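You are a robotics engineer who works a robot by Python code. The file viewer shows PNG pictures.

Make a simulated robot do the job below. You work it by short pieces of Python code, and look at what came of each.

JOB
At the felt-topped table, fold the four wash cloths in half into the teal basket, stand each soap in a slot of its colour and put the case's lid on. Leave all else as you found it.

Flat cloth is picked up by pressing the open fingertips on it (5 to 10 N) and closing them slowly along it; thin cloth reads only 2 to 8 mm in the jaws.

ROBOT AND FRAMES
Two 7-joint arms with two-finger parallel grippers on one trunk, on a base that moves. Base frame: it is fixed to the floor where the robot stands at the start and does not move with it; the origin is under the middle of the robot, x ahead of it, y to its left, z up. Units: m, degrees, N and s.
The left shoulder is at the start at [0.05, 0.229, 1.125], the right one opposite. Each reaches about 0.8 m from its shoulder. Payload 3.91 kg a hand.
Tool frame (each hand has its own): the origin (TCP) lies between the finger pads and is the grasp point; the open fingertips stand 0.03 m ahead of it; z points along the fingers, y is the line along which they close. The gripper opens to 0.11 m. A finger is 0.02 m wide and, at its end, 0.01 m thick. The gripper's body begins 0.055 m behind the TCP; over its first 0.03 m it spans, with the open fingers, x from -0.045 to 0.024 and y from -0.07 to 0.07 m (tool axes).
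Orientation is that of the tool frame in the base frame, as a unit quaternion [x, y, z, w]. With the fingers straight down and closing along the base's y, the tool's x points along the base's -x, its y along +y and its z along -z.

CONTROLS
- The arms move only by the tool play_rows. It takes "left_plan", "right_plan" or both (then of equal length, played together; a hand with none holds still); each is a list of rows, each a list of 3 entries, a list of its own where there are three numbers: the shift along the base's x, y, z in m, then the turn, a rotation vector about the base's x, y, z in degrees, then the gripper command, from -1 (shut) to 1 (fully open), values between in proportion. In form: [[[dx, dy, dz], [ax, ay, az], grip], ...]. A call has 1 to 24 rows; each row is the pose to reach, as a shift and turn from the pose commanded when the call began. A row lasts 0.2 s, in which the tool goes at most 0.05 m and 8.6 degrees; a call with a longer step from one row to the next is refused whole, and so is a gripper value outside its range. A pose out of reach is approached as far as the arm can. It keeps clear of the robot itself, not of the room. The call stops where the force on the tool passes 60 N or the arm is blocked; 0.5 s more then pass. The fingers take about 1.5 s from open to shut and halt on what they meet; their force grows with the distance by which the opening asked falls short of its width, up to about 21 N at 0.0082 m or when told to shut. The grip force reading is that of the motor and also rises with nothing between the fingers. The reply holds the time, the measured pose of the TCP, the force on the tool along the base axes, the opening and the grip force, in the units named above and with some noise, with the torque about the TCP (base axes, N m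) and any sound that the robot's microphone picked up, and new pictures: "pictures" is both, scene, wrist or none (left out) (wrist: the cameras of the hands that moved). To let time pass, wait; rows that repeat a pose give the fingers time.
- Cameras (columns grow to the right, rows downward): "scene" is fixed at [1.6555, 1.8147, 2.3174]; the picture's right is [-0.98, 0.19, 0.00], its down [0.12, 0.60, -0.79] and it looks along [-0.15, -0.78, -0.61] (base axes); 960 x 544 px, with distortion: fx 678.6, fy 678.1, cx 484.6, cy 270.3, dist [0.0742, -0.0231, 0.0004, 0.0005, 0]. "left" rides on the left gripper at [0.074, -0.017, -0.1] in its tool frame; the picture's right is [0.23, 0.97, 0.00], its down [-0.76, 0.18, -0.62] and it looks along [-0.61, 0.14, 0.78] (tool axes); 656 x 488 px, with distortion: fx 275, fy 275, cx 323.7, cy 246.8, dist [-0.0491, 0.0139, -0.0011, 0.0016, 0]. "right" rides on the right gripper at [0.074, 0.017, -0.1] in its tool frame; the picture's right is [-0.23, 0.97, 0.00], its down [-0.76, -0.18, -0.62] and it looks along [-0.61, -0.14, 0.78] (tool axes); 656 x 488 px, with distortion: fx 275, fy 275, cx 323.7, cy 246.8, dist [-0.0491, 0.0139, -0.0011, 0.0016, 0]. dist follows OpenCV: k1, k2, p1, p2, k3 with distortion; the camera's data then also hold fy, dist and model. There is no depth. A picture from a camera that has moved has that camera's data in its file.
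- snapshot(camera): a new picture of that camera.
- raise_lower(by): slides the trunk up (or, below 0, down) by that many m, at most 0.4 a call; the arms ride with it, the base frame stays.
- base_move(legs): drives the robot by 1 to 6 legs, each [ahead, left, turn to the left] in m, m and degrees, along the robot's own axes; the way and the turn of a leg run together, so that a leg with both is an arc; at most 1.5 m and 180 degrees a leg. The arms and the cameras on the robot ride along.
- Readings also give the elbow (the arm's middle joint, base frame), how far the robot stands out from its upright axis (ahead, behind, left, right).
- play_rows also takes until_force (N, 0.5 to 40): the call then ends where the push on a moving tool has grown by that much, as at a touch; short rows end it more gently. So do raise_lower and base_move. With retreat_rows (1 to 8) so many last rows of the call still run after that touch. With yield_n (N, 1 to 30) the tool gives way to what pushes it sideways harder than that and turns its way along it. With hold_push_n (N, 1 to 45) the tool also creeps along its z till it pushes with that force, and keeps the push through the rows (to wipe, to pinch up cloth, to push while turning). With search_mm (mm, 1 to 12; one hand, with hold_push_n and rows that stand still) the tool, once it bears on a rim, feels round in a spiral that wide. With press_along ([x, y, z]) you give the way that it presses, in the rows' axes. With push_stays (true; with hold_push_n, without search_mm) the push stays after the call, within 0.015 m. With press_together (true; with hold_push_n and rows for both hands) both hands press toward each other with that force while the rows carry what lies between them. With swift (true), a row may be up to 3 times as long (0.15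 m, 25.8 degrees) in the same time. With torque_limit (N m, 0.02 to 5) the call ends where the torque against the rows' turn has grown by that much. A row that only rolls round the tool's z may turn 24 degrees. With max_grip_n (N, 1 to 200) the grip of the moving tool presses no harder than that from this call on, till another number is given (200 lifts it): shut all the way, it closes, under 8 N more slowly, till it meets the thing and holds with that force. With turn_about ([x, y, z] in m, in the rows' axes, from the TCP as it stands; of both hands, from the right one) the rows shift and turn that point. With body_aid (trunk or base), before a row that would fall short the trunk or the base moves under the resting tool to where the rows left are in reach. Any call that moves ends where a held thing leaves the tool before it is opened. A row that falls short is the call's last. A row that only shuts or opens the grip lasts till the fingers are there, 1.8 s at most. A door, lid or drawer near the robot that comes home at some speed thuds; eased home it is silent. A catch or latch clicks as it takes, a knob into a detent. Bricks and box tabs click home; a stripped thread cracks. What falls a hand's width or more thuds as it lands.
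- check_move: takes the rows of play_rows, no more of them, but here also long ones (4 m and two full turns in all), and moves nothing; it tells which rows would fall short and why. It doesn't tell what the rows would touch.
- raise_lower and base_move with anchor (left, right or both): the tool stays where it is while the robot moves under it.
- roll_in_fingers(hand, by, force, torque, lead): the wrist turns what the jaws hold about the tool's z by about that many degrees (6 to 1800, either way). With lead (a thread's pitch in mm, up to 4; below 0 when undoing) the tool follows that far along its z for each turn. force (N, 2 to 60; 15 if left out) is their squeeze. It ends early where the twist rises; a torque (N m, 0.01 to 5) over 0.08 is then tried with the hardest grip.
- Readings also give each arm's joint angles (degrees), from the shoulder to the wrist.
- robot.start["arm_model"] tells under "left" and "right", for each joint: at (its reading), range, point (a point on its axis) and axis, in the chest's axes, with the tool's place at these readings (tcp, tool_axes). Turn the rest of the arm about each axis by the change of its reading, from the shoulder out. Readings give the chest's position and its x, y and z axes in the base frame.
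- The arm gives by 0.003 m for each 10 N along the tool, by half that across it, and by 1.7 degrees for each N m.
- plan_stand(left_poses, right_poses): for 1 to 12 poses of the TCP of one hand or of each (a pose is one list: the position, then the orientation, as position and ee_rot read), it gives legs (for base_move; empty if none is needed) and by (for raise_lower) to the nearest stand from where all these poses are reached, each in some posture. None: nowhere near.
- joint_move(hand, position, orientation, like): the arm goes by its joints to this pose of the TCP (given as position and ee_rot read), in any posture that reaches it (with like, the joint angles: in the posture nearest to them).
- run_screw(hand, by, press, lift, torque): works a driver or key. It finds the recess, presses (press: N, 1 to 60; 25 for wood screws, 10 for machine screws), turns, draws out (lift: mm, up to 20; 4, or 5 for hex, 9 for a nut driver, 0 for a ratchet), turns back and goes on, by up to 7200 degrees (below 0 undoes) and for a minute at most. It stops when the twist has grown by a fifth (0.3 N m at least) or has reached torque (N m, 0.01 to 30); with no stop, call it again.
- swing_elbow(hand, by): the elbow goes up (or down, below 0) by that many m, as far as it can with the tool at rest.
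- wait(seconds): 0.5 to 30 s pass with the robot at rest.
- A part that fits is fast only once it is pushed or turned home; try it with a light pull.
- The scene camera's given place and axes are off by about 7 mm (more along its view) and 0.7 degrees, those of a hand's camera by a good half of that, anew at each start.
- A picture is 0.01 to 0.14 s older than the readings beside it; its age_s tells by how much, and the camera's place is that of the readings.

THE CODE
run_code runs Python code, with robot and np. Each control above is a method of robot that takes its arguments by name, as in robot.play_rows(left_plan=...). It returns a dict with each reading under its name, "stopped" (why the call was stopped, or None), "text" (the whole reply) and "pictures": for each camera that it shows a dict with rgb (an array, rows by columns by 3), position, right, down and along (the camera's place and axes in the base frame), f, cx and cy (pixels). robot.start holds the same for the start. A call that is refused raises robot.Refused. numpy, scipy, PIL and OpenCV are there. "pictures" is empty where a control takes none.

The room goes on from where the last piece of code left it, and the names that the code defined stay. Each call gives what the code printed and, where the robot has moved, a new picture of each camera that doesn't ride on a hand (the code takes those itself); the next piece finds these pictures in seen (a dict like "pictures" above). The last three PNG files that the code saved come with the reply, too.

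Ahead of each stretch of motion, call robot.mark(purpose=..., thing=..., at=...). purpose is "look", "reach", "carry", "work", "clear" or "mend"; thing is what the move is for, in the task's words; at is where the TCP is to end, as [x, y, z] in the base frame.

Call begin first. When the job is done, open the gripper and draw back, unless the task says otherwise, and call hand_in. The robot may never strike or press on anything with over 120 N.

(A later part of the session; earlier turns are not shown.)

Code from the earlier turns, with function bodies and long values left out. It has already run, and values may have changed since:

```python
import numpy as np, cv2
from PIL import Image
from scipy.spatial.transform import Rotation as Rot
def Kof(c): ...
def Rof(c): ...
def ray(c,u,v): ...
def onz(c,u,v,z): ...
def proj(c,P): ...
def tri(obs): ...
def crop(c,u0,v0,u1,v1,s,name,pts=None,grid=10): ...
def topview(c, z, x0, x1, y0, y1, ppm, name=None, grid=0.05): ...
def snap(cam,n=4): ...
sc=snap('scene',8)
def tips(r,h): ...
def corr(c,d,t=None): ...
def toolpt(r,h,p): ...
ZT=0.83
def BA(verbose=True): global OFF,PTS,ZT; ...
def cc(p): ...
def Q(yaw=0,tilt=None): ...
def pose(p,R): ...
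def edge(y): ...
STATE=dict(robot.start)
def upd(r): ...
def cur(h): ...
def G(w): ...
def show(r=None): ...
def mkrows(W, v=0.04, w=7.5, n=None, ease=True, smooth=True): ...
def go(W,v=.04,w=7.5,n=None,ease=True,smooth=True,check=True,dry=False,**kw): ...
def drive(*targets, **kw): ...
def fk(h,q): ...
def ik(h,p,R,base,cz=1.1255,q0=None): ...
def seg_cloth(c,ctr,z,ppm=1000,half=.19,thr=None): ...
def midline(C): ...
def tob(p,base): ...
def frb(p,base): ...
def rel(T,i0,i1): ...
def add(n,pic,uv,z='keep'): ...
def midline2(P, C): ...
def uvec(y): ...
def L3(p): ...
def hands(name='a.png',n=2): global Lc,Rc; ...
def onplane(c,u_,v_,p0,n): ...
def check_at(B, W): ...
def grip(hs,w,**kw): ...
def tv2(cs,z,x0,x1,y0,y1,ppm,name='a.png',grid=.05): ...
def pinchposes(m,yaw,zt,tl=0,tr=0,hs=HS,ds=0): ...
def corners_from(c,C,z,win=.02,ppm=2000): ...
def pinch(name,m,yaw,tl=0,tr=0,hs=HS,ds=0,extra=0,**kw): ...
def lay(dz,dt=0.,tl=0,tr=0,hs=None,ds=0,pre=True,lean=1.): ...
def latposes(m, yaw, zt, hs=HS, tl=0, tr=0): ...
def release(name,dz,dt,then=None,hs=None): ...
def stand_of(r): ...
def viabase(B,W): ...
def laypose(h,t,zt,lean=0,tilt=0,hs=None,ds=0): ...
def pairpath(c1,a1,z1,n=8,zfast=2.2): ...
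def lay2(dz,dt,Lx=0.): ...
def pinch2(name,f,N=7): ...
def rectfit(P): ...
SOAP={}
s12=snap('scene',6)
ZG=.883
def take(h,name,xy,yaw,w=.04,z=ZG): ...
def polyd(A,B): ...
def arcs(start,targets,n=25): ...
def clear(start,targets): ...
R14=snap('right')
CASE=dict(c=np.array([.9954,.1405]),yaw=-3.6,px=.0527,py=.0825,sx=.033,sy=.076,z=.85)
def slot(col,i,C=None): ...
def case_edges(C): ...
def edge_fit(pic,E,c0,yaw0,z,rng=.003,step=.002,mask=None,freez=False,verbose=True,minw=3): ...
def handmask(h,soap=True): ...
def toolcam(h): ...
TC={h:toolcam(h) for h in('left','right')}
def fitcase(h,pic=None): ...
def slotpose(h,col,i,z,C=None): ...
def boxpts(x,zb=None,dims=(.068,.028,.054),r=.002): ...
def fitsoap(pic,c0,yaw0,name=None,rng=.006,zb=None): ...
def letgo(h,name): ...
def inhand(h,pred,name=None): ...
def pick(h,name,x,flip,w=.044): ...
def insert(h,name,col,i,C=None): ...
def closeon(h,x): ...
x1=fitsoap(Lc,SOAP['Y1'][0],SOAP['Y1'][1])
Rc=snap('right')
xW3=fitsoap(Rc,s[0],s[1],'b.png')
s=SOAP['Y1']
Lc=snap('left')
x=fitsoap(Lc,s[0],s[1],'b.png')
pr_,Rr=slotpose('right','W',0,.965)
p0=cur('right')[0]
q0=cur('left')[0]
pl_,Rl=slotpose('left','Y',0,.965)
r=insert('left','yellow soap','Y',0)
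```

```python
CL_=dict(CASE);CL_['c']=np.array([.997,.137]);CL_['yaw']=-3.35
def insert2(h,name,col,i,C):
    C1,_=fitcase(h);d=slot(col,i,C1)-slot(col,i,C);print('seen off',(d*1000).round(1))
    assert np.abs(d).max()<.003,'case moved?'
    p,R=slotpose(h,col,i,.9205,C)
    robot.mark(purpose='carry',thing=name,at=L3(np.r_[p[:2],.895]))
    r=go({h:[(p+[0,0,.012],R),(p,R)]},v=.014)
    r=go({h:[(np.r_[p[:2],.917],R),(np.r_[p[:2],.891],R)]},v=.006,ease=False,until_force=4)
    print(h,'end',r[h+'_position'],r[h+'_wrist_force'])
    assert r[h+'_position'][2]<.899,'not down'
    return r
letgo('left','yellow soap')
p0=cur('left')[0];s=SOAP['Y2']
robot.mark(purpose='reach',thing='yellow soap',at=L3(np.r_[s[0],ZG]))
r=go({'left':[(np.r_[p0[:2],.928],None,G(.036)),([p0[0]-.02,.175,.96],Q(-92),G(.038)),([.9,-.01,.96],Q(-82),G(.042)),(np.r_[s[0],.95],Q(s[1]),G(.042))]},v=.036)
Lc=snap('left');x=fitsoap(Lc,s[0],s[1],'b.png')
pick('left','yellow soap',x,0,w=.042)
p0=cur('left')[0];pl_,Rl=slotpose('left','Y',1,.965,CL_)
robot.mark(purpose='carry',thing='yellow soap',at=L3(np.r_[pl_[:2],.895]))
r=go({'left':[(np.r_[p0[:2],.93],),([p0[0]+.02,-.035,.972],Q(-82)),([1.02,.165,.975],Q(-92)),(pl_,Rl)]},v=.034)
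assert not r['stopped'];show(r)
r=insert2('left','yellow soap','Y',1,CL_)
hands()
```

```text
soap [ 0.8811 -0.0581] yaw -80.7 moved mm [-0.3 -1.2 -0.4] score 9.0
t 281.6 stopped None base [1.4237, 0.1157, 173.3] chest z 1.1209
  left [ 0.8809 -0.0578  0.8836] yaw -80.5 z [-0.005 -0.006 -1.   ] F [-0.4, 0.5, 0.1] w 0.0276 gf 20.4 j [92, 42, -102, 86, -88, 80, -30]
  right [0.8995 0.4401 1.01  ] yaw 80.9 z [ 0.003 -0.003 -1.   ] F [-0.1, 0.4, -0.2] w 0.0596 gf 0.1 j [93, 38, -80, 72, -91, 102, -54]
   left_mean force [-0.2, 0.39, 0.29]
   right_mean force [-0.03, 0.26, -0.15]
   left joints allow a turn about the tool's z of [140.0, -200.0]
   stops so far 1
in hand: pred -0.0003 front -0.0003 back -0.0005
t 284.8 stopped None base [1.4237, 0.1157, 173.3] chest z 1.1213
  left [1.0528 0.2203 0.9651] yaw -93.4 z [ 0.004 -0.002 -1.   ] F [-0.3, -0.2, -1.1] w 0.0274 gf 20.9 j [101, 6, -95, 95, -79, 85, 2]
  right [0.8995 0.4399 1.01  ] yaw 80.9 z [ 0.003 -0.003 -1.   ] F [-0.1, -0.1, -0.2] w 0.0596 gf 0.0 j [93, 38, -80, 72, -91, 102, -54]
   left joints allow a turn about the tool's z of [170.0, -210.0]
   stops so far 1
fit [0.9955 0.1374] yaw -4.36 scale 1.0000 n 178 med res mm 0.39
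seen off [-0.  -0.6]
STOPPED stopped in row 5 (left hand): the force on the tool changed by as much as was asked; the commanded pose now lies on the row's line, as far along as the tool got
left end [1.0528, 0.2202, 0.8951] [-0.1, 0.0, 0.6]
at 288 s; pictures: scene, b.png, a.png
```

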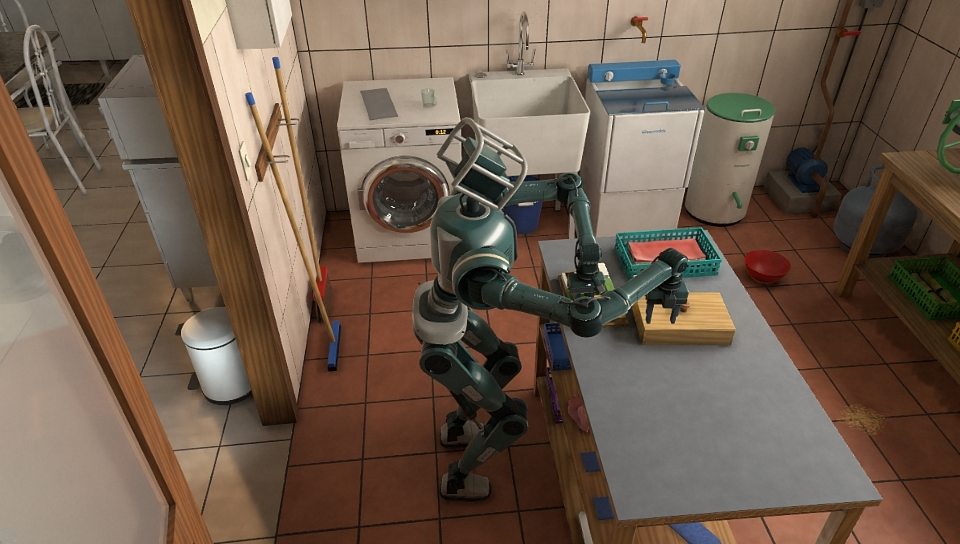

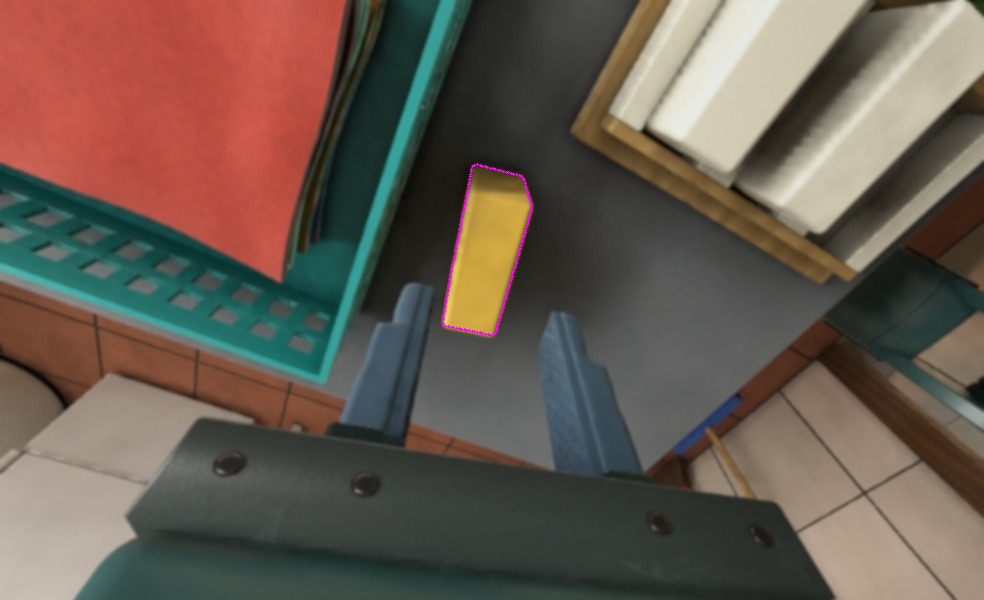

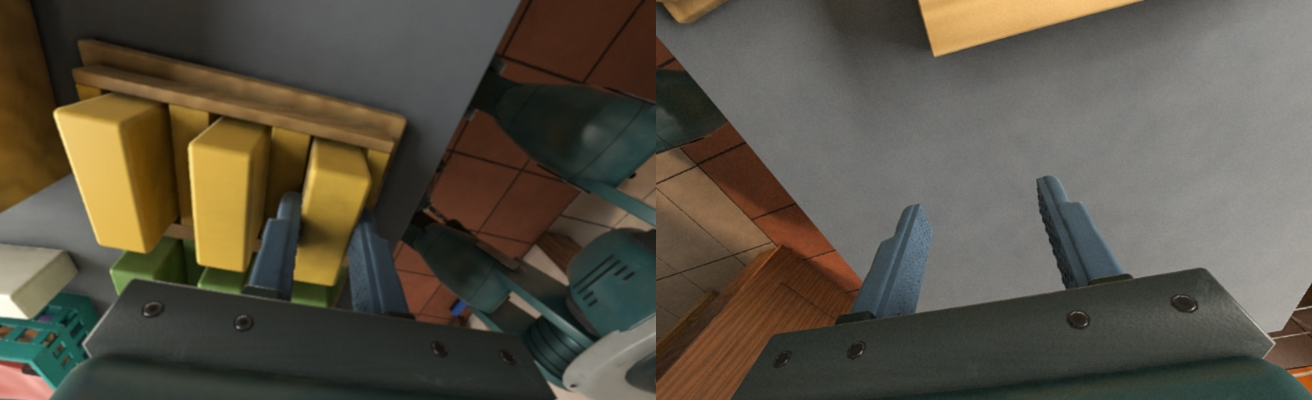

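```python
letgo('left','yellow soap')
p0=cur('left')[0];s=SOAP['W1']
robot.mark(purpose='reach',thing='white soap',at=L3(np.r_[s[0],ZG]))
r=go({'left':[(np.r_[p0[:2],.928],None,G(.036)),([p0[0]-.04,.2,.962],Q(-105),G(.036)),([.85,.12,.965],Q(-165),G(.036)),(np.r_[s[0]+[0,.002],.95],Q(s[1]-180),G(.036))]},v=.036);show(r)
Lc=snap('left');x=fitsoap(Lc,s[0],s[1],'b.png')
tv2([Lc],.89,.74,.87,.03,.16,5500,'a.png',grid=.01)
w_=r['left_width']
# finger outline in the tool's y-z plane
c=dict(TC['left']);ys=np.arange(-.05,0,.0001);zs=np.arange(-.04,.04,.0001);YY,ZZ=np.meshgrid(ys,zs)
uv=proj(c,np.c_[np.full(YY.size,.008),YY.ravel(),ZZ.ravel()]).astype(np.float32);o=cv2.remap(Lc['rgb'],uv[:,0].reshape(YY.shape),uv[:,1].reshape(YY.shape),cv2.INTER_CUBIC)
for k in range(0,800,100): cv2.line(o,(0,k),(500,k),(255,255,255),1);cv2.putText(o,'%.2f'%zs[k],(2,k+12),0,.4,(255,255,0),1)
for k in range(0,500,50): cv2.line(o,(k,0),(k,800),(255,255,255),1);cv2.putText(o,'%.0f'%(ys[k]*1000),(k+2,790),0,.4,(255,255,0),1)
Image.fromarray(o).save('c.png')
```

```text
t 292.0 stopped None base [1.4238, 0.1157, 173.3] chest z 1.1213
  left [0.8073 0.1053 0.9495] yaw -178.2 z [-0.     0.004 -1.   ] F [-0.1, -0.9, -1.4] w 0.0363 gf 0.1 j [93, 7, -94, 43, -85, 90, -135]
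  right [0.8996 0.4399 1.0101] yaw 80.9 z [ 0.003 -0.003 -1.   ] F [-0.1, 0.3, -0.1] w 0.0596 gf 0.1 j [93, 38, -80, 72, -91, 102, -54]
   left joints allow a turn about the tool's z of [30.0, -310.0]
   stops so far 1
soap [0.8073 0.1034] yaw 2.1 moved mm [ 0.6 -0.7  0. ] score 9.0
at 292 s; pictures: scene, b.png, a.png, c.png
```

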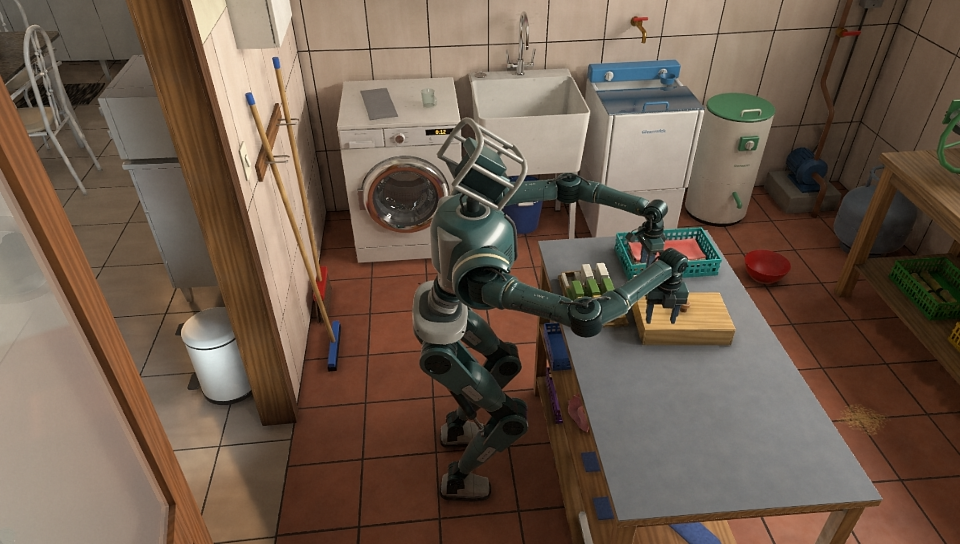

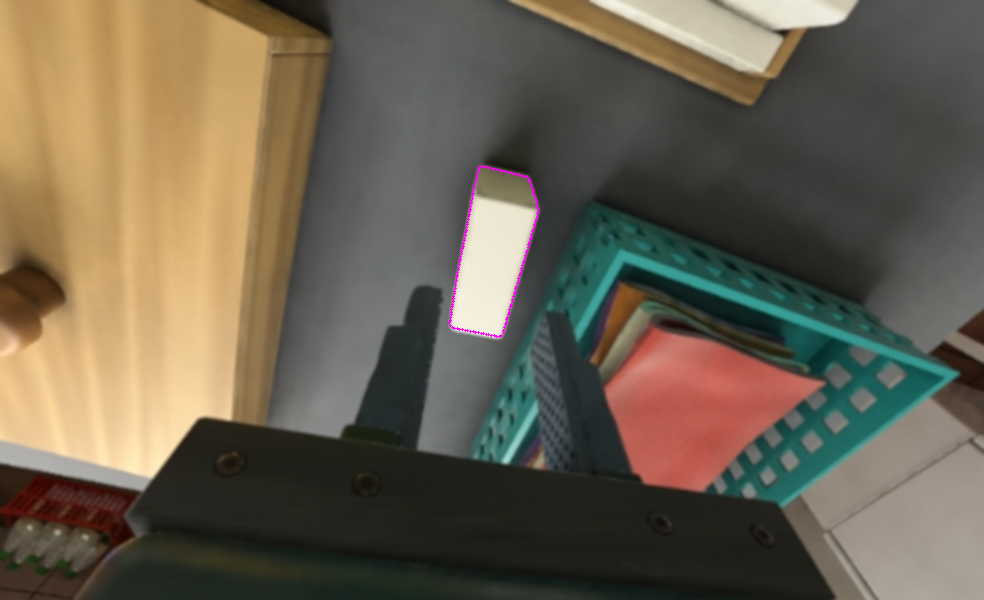

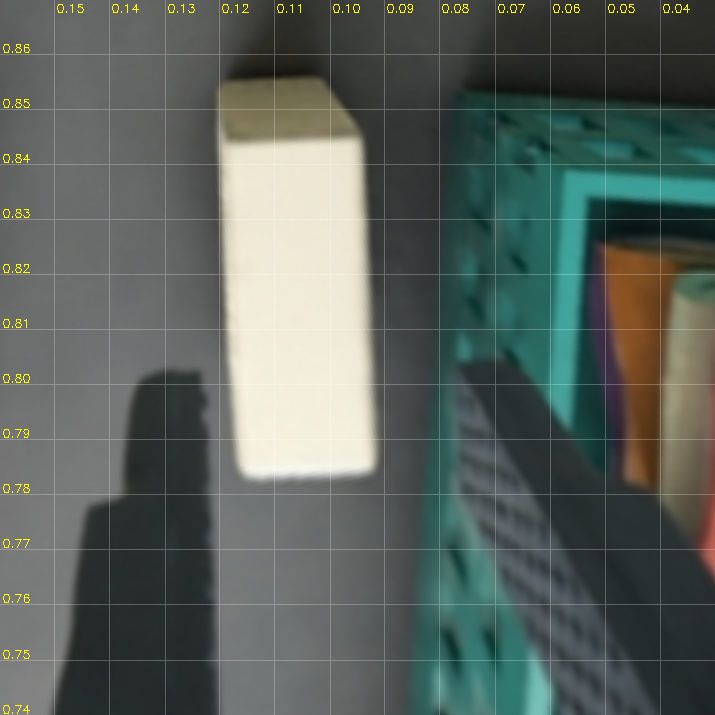

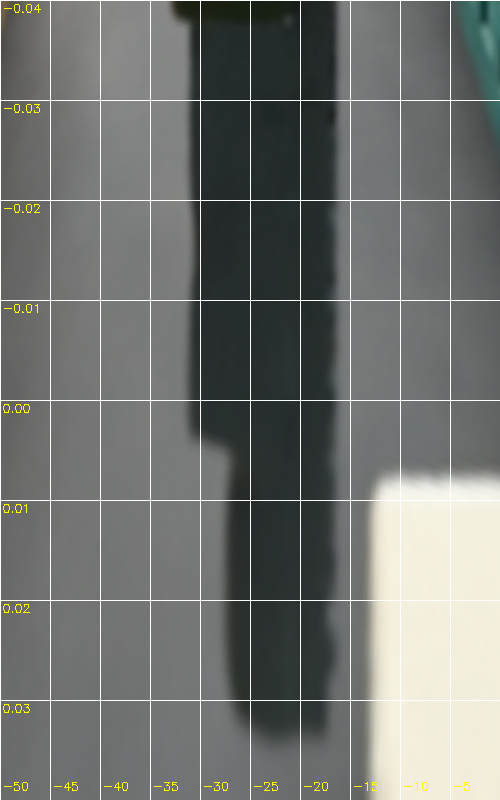

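```python
Lw=Lc
xx=x.copy();xx[1]+=.0012
pick('left','white soap',xx,-180,w=.036)
p0=cur('left')[0];pl_,Rl=slotpose('left','W',1,.965,CL_)
robot.mark(purpose='carry',thing='white soap',at=L3(np.r_[pl_[:2],.895]))
r=go({'left':[(np.r_[p0[:2],.93],),([p0[0]+.03,.102,.972],Q(-168)),([1.0,.06,.975],Q(-108)),(pl_,Rl)]},v=.034)
assert not r['stopped'];show(r)
Lh=snap('left');tv2([Lh],.85,.97,1.10,-.01,.14,5500,'b.png',grid=.01)
r=insert2('left','white soap','W',1,CL_)
hands()
```

```text
t 294.3 stopped None base [1.4237, 0.1157, 173.3] chest z 1.1213
  left [0.8073 0.1054 0.8834] yaw -177.7 z [-0.002  0.002 -1.   ] F [0.3, -0.8, -1.4] w 0.0276 gf 20.7 j [87, 6, -96, 42, -87, 84, -135]
  right [0.8996 0.44   1.01  ] yaw 80.9 z [ 0.003 -0.003 -1.   ] F [-0.2, 0.0, -0.3] w 0.0596 gf 0.0 j [93, 38, -80, 72, -91, 102, -54]
   left_mean force [0.04, -0.82, -1.15]
   right_mean force [-0.08, 0.04, -0.21]
   left joints allow a turn about the tool's z of [30.0, -310.0]
   stops so far 1
in hand: pred -0.0001 front -0.0011 back -0.0021
t 297.7 stopped None base [1.4237, 0.1157, 173.3] chest z 1.1204
  left [1.0426 0.0489 0.9651] yaw -93.6 z [ 0.004  0.001 -1.   ] F [0.0, -0.2, -1.2] w 0.0274 gf 20.8 j [102, 38, -96, 119, -81, 86, -7]
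  right [0.8996 0.44   1.0101] yaw 80.9 z [ 0.003 -0.003 -1.   ] F [-0.3, 0.0, -0.4] w 0.0596 gf 0.1 j [93, 38, -80, 72, -91, 102, -54]
   left joints allow a turn about the tool's z of [160.0, -180.0]
   stops so far 1
fit [0.998  0.1371] yaw -3.30 scale 1.0000 n 128 med res mm 0.14
seen off [1.  0.1]
STOPPED stopped in row 5 (left hand): the force on the tool changed by as much as was asked; the commanded pose now lies on the row's line, as far along as the tool got
left end [1.0429, 0.0488, 0.8945] [-0.1, 0.2, 0.5]
at 301 s; pictures: scene, b.png, a.png
```

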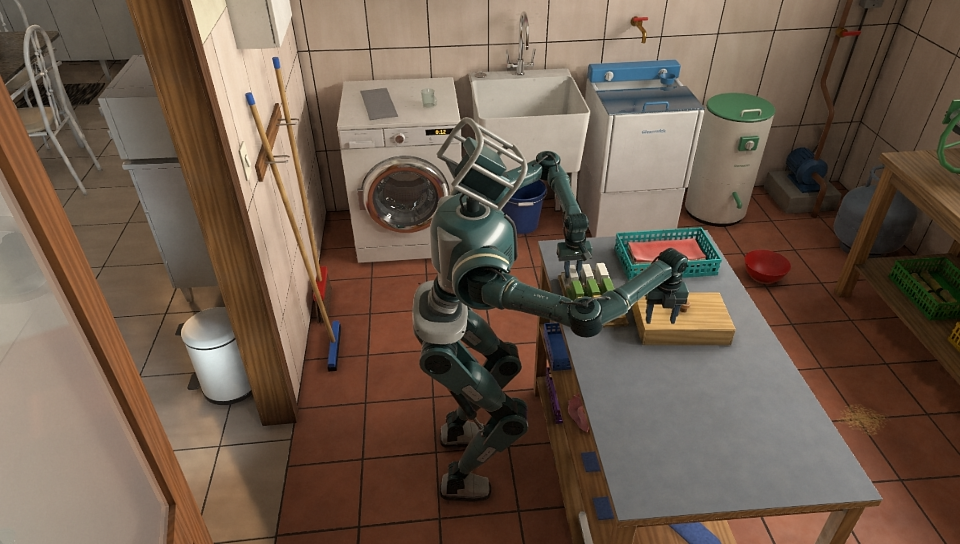

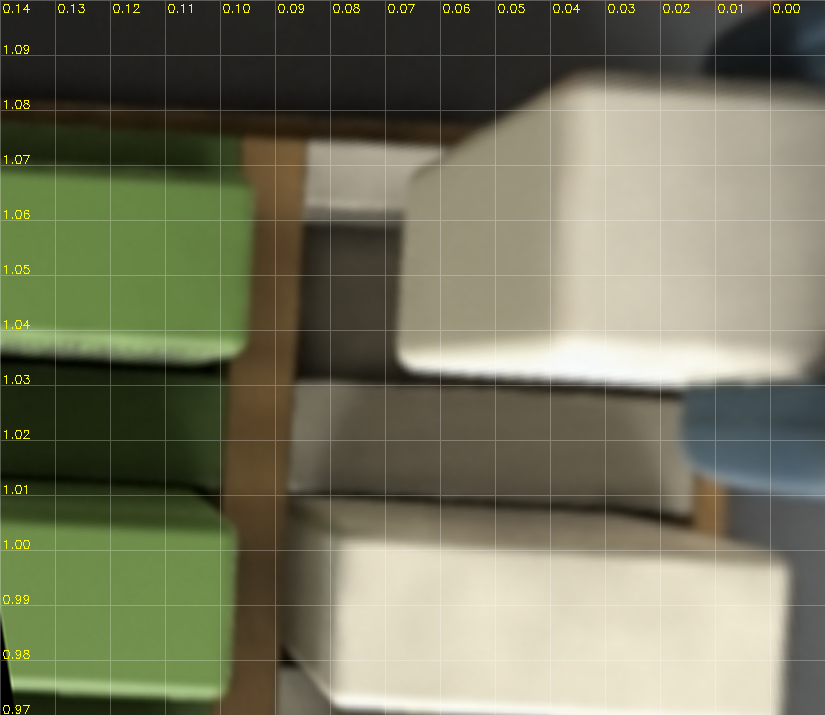

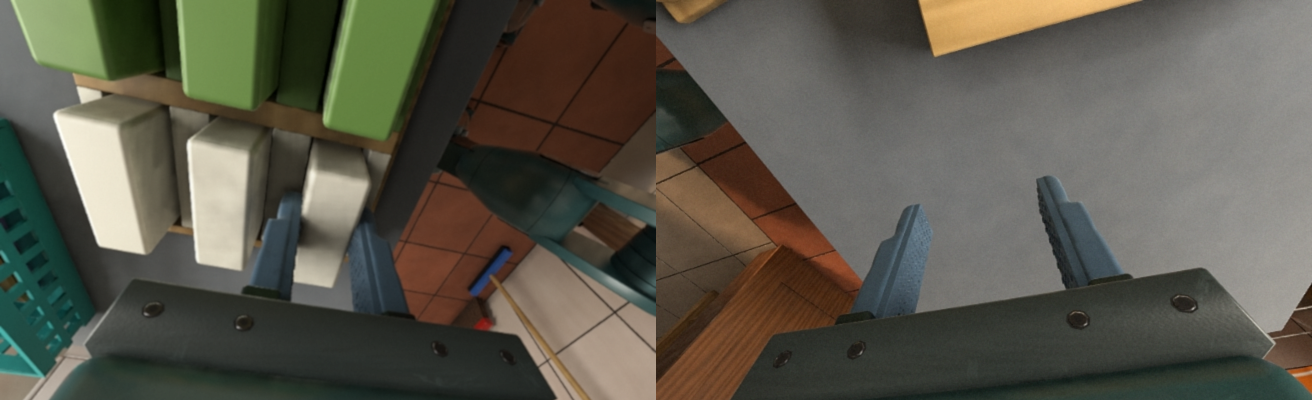

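```python
letgo('left','white soap')
p0=cur('left')[0]
robot.mark(purpose='clear',thing='white soap',at=[1.08,-.12,.96])
r=go({'left':[(np.r_[p0[:2],.928],None,G(.036)),([p0[0]+.005,.01,.96],Q(-108),G(.05)),([1.075,-.1,.96],Q(-176),G(.08))]},v=.034);show(r)
s20=snap('scene',6);crop(s20,550,240,760,360,6,'b.png',grid=10)
L20=snap('left');Image.fromarray(L20['rgb']).save('a.png')
kn=np.array([.7526,.3106])
print(stand_of(robot.plan_stand(right_poses=[pose([*kn,.919],Q(80.7)),pose([*kn,1.0],Q(80.7)),pose([.998,.137,.93],Q(-3.4))])))
for B in[(1.39,.13,180),(1.385,.13,182),(1.37,.13,178),(1.395,.14,185)]:
    print(B,ik('right',[*kn,.919],Q(80.7),B,1.121,q0=STATE['right_joint angles']),ik('right',[*kn,1.005],Q(80.7),B,1.121,q0=STATE['right_joint angles']),'corner',frb([.25,-.29,0],B)[:2].round(3))
print([onz(cc(sc),*uv,.11).round(3).tolist() for uv in[(536.5,385),(552,470),(566,543)]])
crop(sc,520,300,640,544,4,'c.png',grid=10)
```

```text
t 304.7 stopped None base [1.4237, 0.1158, 173.3] chest z 1.1213
  left [ 1.0748 -0.0998  0.9599] yaw -176.1 z [-0.004 -0.002 -1.   ] F [-0.1, -0.6, -1.3] w 0.0803 gf 0.1 j [100, 71, -94, 134, -84, 91, -106]
  right [0.8996 0.44   1.0101] yaw 80.9 z [ 0.003 -0.003 -1.   ] F [0.1, -0.2, -0.1] w 0.0596 gf 0.1 j [93, 38, -80, 72, -91, 102, -54]
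   left joints allow a turn about the tool's z of [60.0, -270.0]
   stops so far 1
(np.float64(1.424), np.float64(0.116), 233.3, 0.0, 'clear -0.967')
(1.39, 0.13, 180) (array([ 87.,  14., -84.,  38., -96.,  91., -57.]), 0.0) (array([ 95.,  12., -83.,  35., -94.,  99., -58.]), 0.0) corner [1.14 0.42]
(1.385, 0.13, 182) (array([ 86.,  20., -84.,  46., -96.,  91., -53.]), 0.0) (array([ 95.,  19., -82.,  44., -94.,  99., -54.]), 0.0) corner [1.125 0.411]
(1.37, 0.13, 178) (array([ 87.,  15., -84.,  46., -96.,  91., -53.]), 0.0) (array([ 95.,  14., -82.,  43., -93.,  99., -54.]), 0.0) corner [1.13  0.429]
(1.395, 0.14, 185) (array([ 86.,  23., -84.,  47., -96.,  91., -52.]), 0.0) (array([ 95.,  21., -82.,  44., -94.,  99., -53.]), 0.0) corner [1.121 0.407]
[[1.084, -0.144, 0.11], [1.127, 0.288, 0.11], [1.154, 0.583, 0.11]]
at 305 s; pictures: scene, b.png, a.png, c.png
```

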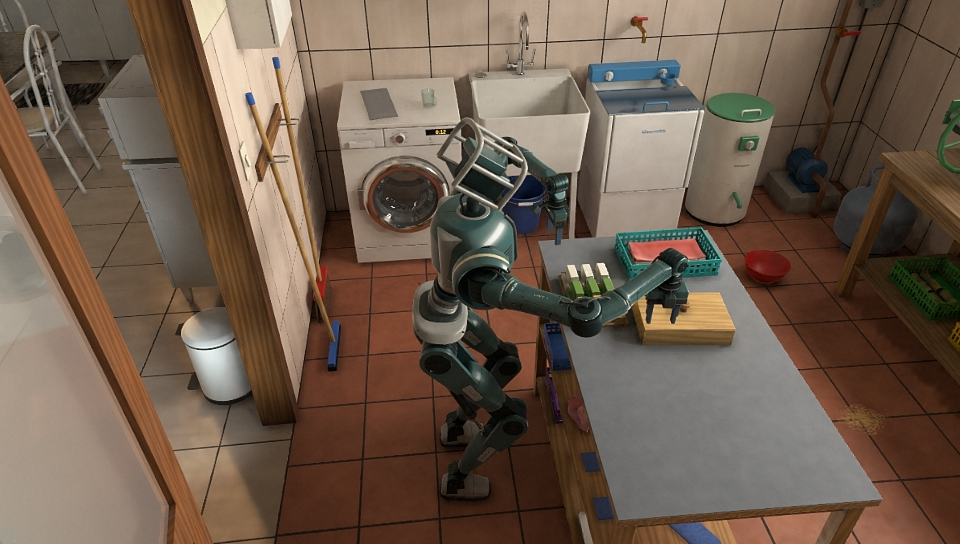

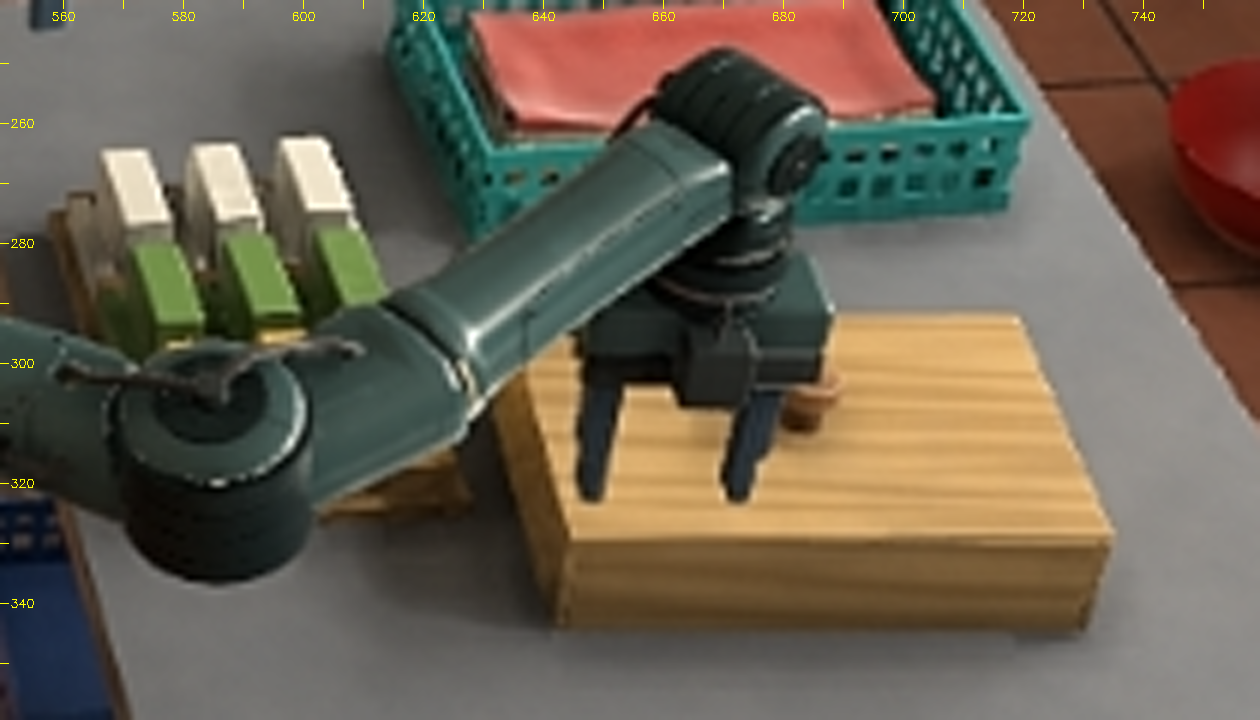

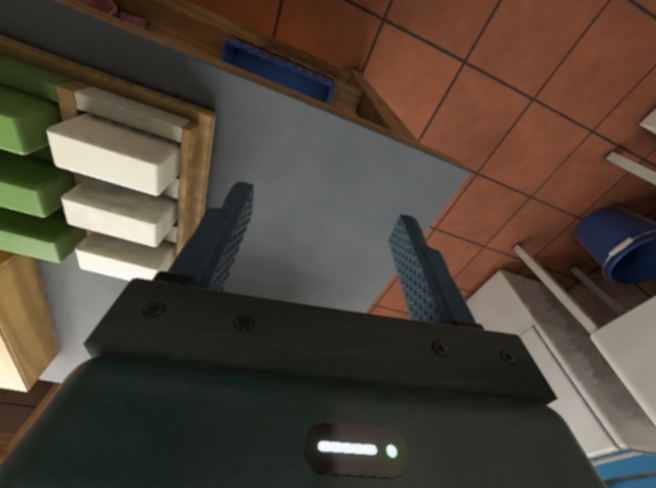

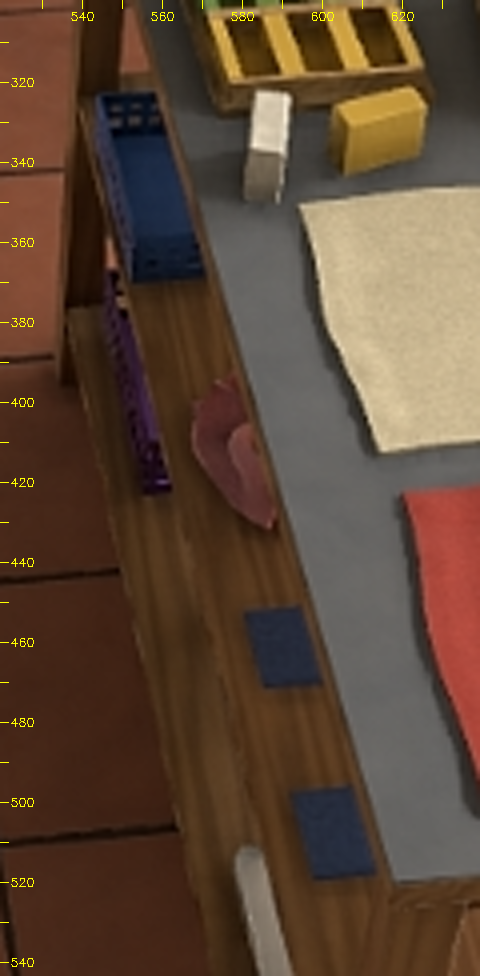

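```python
TILT=20
def lidR(yaw): return Rot.from_euler('z',yaw,degrees=True)*Rot.from_euler('y',TILT,degrees=True)*Q(0)
print(lidR(-9.3).apply([0,0,1]))
def knobpose(xy,yaw,zc=.907):
    R=lidR(yaw);return np.r_[xy,zc]-R.apply([0,0,.013]),R
pk,Rk=knobpose(kn,-9.3)
go({'right':[(pk+[.01,0,.07],Rk),(pk,Rk),(pk+[0,0,.085],Rk)]},dry=True)
robot.mark(purpose='reach',thing="case's lid",at=L3(pk))
r=go({'right':[(pk+[.012,0,.07],Rk,G(.06))]},v=.03,w=7.5);show(r)
R21=snap('right');Image.fromarray(R21['rgb']).save('a.png')
tv2([R21],.8845,.59,.92,.19,.43,3200,'b.png',grid=.02)
```

```text
[-0.33752453  0.05527176 -0.93969262]
18 rows: every row is in reach
t 308.1 stopped None base [1.4237, 0.1158, 173.3] chest z 1.1213
  left [ 1.0748 -0.0995  0.9599] yaw -176.0 z [-0.004 -0.004 -1.   ] F [-0.2, -0.7, -1.5] w 0.0803 gf 0.1 j [100, 70, -94, 134, -84, 91, -106]
  right [0.7697 0.3103 0.9895] yaw -9.3 z [-0.34   0.053 -0.939] F [-0.2, 0.6, -0.2] w 0.0596 gf 0.0 j [91, 12, -81, 48, -108, 82, 39]
   right joints allow a turn about the tool's z of [130.0, -210.0]
   stops so far 1
at 308 s; pictures: scene, a.png, b.png
```

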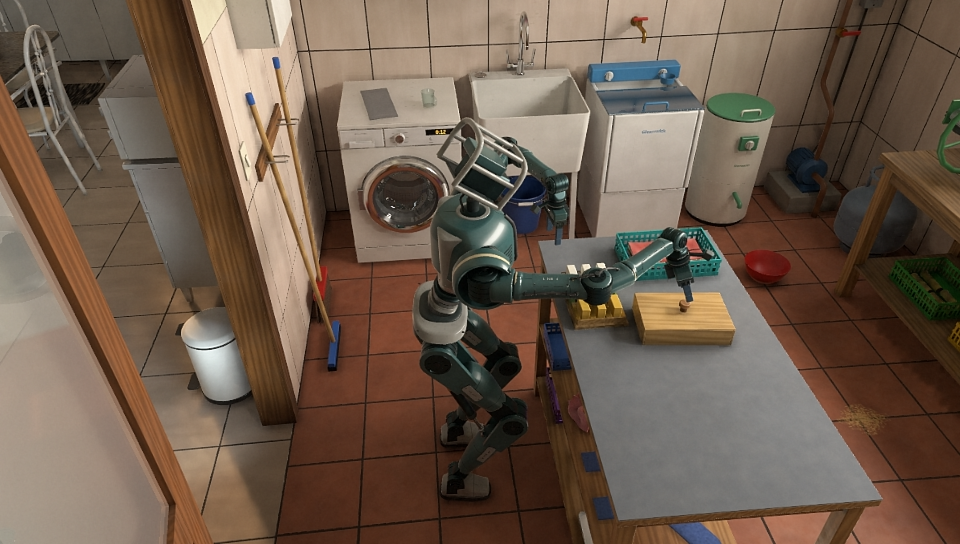

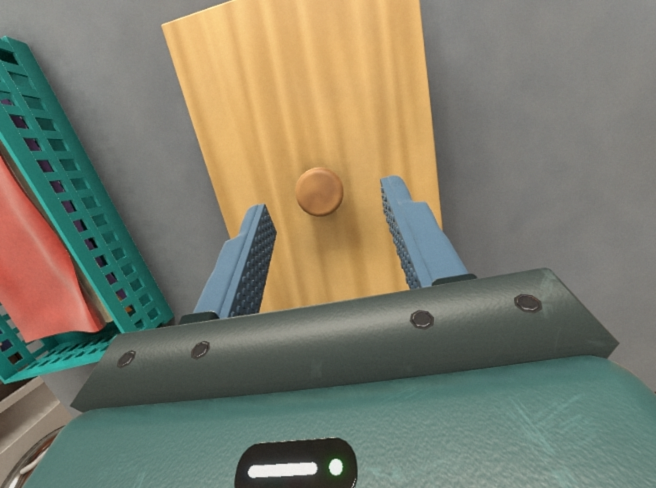

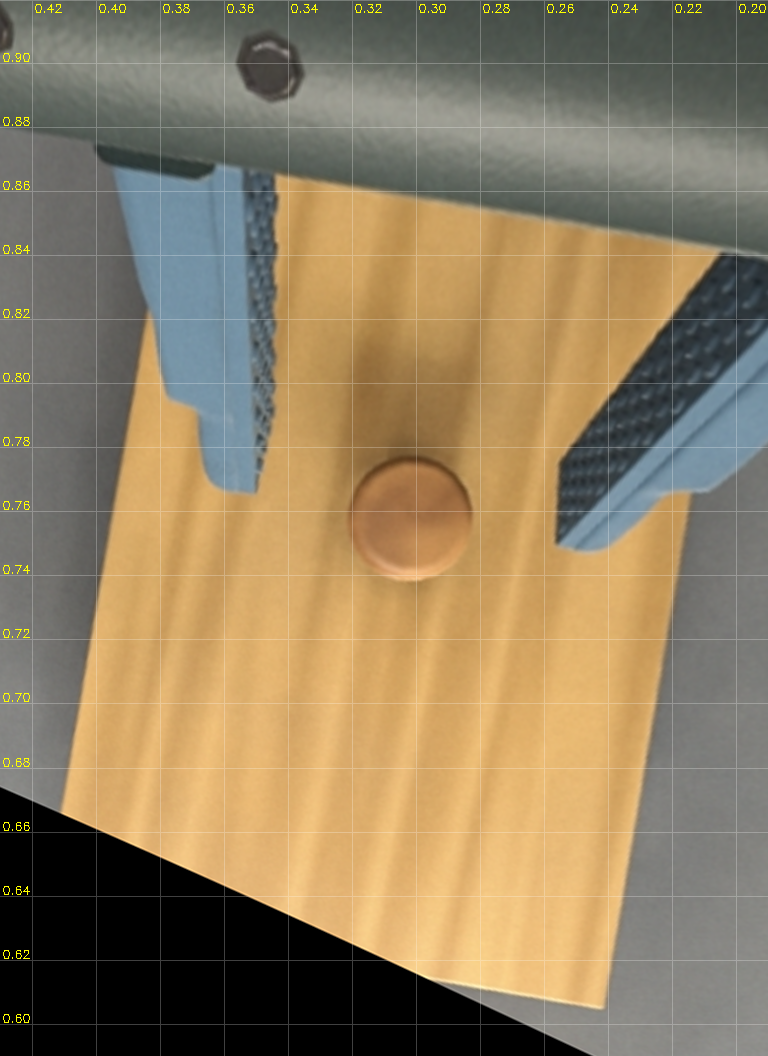

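```python
def rectE(a,b): return [((-a/2+.004,-b/2),(a/2-.004,-b/2)),((-a/2+.004,b/2),(a/2-.004,b/2)),((-a/2,-b/2+.004),(-a/2,b/2-.004)),((a/2,-b/2+.004),(a/2,b/2-.004))]
def fingermask(pic):
    im=pic['rgb'].astype(int);m=(im[...,2]>im[...,0]+12).astype(np.uint8);m=cv2.dilate(m,np.ones((9,9),np.uint8))
    P=np.array([(0,380),(85,340),(133,270),(520,322),(656,470),(656,488),(0,488)])
    if pic['name']=='right': P=P*[-1,1]+[660,-6]
    cv2.fillPoly(m,[P.astype(np.int32)],1);return m>0
xl=edge_fit(R21,rectE(.275,.176),[.754,.307],-9.5,.8845,rng=.006,mask=fingermask(R21),freez=True)
edge_fit(s12,rectE(.275,.176),[.7526,.3106],-9.3,.8845,rng=.005,freez=True)
# knob circle
circ=[((.017*np.cos(a),.017*np.sin(a)),(.017*np.cos(a+.2),.017*np.sin(a+.2))) for a in np.arange(0,6.28,.2)]
xk=edge_fit(R21,circ,[.754,.305],0,.908,rng=.004,freez=True)
print('knob tri',tri([(cc(s12),684,303.3),(cc(R21),319.5,191)]))
print('lid corner',onz(cc(R21),161.3,25,.8845),tri([(cc(s12),719,292.3),(cc(R21),161.3,25)]))
print('near corner',tri([(cc(s12),634.3,292.8),(cc(Lw),181,35.5)]))
tv2([Lw],.8845,.84,.92,.17,.25,8000,'a.png',grid=.01)
tv2([L20,Lw],.83,.88,1.1,-.03,.05,5500,'b.png',grid=.01)
tv2([R14],.83,.9,1.11,.23,.30,5500,'c.png',grid=.01)
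```

```text
fit [0.7559 0.3054] yaw -9.75 scale 1.0070 n 173 med res mm 0.10
fit [0.7524 0.3101] yaw -9.50 scale 1.0051 n 311 med res mm 0.16
fit [0.7548 0.3052] yaw 1.77 scale 0.9851 n 54 med res mm 0.29
knob tri (array([0.75394174, 0.30702277, 0.91039469]), [0.0015, 0.0015])
lid corner [0.60515057 0.24168991 0.8845    ] (array([0.59776967, 0.23788246, 0.87522413]), [0.0015, 0.0015])
near corner (array([0.87014219, 0.19674527, 0.87892203]), [0.001, 0.001])
at 308 s; pictures: a.png, b.png, c.png
```

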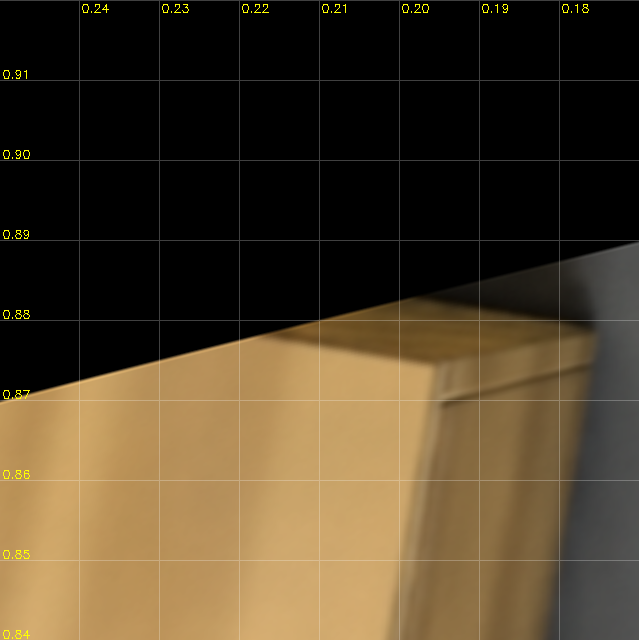

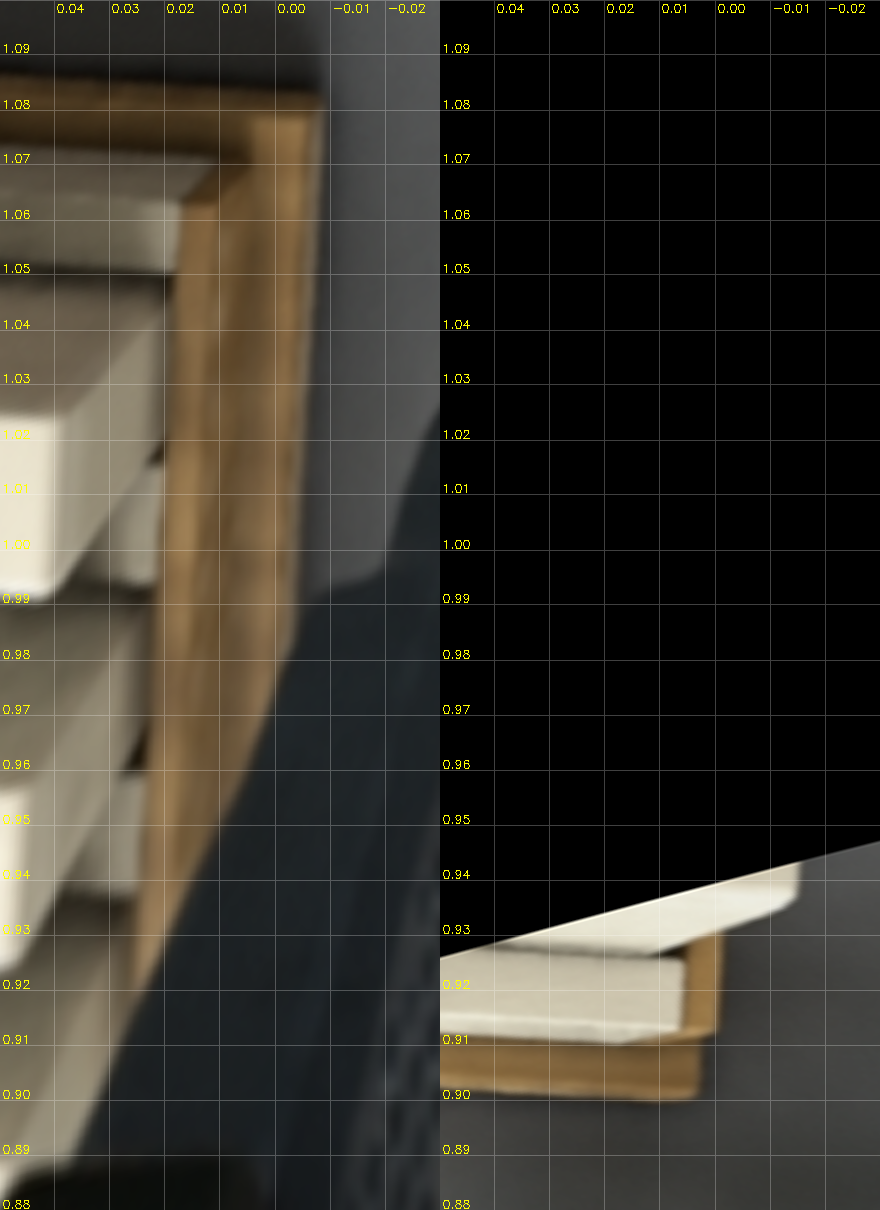

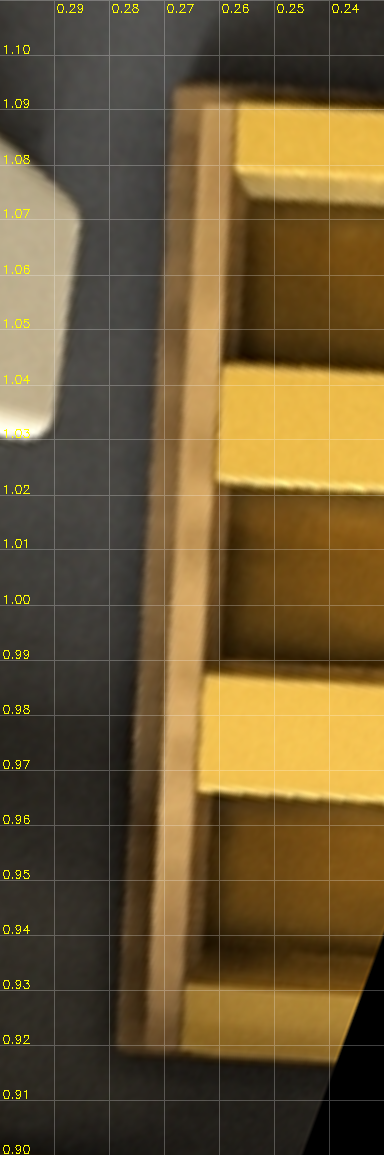

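```python
kn=np.array([.755,.3052]);pk,Rk=knobpose(kn,-9.7,.9075)
robot.mark(purpose='reach',thing="case's lid",at=L3(pk))
r=go({'right':[(pk+[.004,0,.03],Rk,G(.054)),(pk,Rk,G(.05))]},v=.015);assert not r['stopped']
r=grip(['right'],0);show(r)
assert .028<r['right_width']<.037
R22=snap('right')
def fitlid(pic,c0,yaw,z):
    xl=edge_fit(pic,rectE(.2765,.177),c0,yaw,z,rng=.005,mask=fingermask(pic),freez=True);return xl
x22=fitlid(R22,kn,-9.7,.8845)
edge_fit(R22,circ,kn,0,.908,rng=.004,mask=fingermask(R22),freez=True)
Image.fromarray(R22['rgb']).save('a.png')
PG,RG=cur('right')
```

```text
t 310.8 stopped None base [1.4237, 0.1157, 173.3] chest z 1.1213
  left [ 1.0748 -0.0996  0.9599] yaw -176.0 z [-0.002 -0.004 -1.   ] F [-0.1, -0.8, -1.4] w 0.0803 gf 0.1 j [100, 70, -94, 134, -84, 91, -106]
  right [0.7589 0.3044 0.919 ] yaw -9.8 z [-0.337  0.057 -0.94 ] F [-0.1, 0.7, -0.1] w 0.0331 gf 20.3 j [85, 8, -83, 42, -110, 74, 38]
   left_mean force [-0.15, -0.74, -1.34]
   right_mean force [-0.02, 0.72, -0.29]
   right joints allow a turn about the tool's z of [140.0, -210.0]
   stops so far 1
fit [0.8693 0.2851] yaw -9.77 scale 0.9996 n 91 med res mm 0.08
fit [0.756  0.3035] yaw -1.26 scale 1.0268 n 36 med res mm 0.16
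at 311 s; pictures: scene, a.png
```

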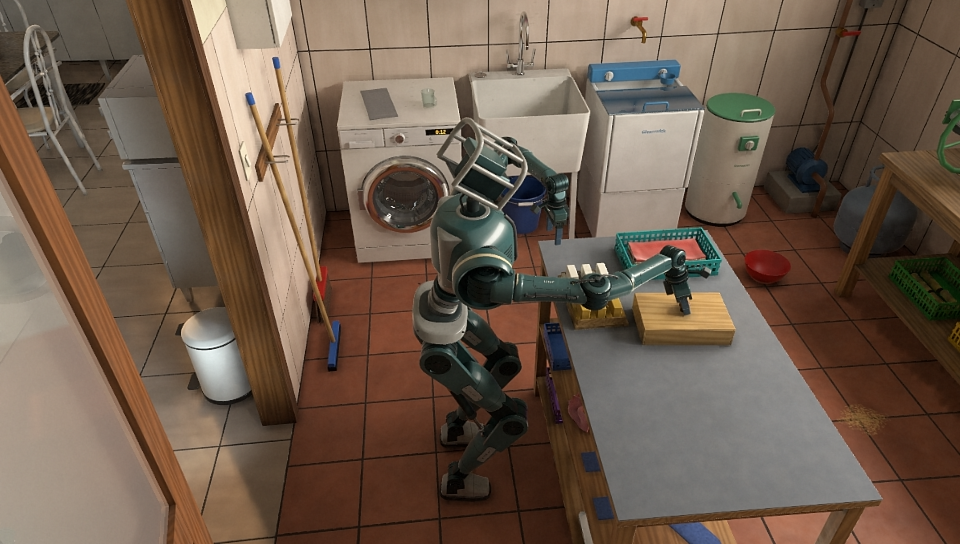

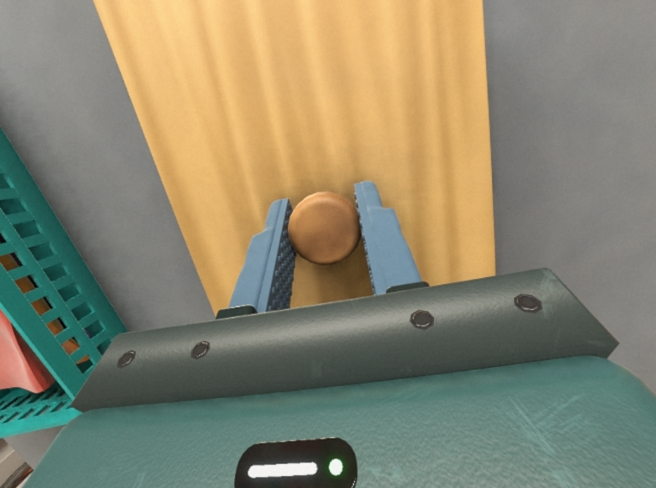

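```python
lc=np.array([.755,.3047]);ly=-9.77
def lidpose(c,yaw,zb):
    Rz=Rot.from_euler('z',yaw-ly,degrees=True);return np.r_[c,zb]+Rz.apply(PG-np.r_[lc,ZT]),Rz*RG
cc_=np.array([.9988,.1363]);cy=86.7
robot.mark(purpose='carry',thing="case's lid",at=L3(lidpose(cc_,cy,.83)[0]))
Wl=[lidpose(lc+[.002,0],ly,.865),lidpose(lc+[.02,-.005],ly+2,.908),lidpose((lc+cc_)/2+[0,.015],(ly+cy)/2,.915),lidpose(cc_,cy,.905)]
r=go({'right':Wl},v=.018,w=5.5);show(r)
assert not r['stopped']
R23=snap('right');L23=snap('left')
x23=fitlid(R23,cc_,cy,.905+.0655)
edge_fit(R23,circ,cc_,0,.908+.086,rng=.004,mask=fingermask(R23),freez=True)
Image.fromarray(np.hstack([L23['rgb'][:400],R23['rgb'][:400]])).save('a.png')
s_=snap('scene',4);crop(s_,530,215,690,350,7,'b.png',grid=10)
```

```text
t 316.0 stopped None base [1.4237, 0.1157, 173.3] chest z 1.1213
  left [ 1.0747 -0.0996  0.9598] yaw -176.0 z [-0.002 -0.004 -1.   ] F [0.0, -0.7, -1.5] w 0.0803 gf 0.1 j [100, 70, -94, 134, -84, 91, -106]
  right [0.999 0.14  1.005] yaw 87.0 z [-0.017 -0.342 -0.939] F [0.0, 0.0, -3.1] w 0.0331 gf 21.0 j [86, 20, -74, 98, -86, 86, -16]
   right joints allow a turn about the tool's z of [190.0, -150.0]
   stops so far 1
fit [0.992  0.0047] yaw 86.91 scale 0.9995 n 108 med res mm 0.10
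fit [0.9999 0.1376] yaw 2.76 scale 1.0758 n 45 med res mm 0.19
at 316 s; pictures: scene, a.png, b.png
```

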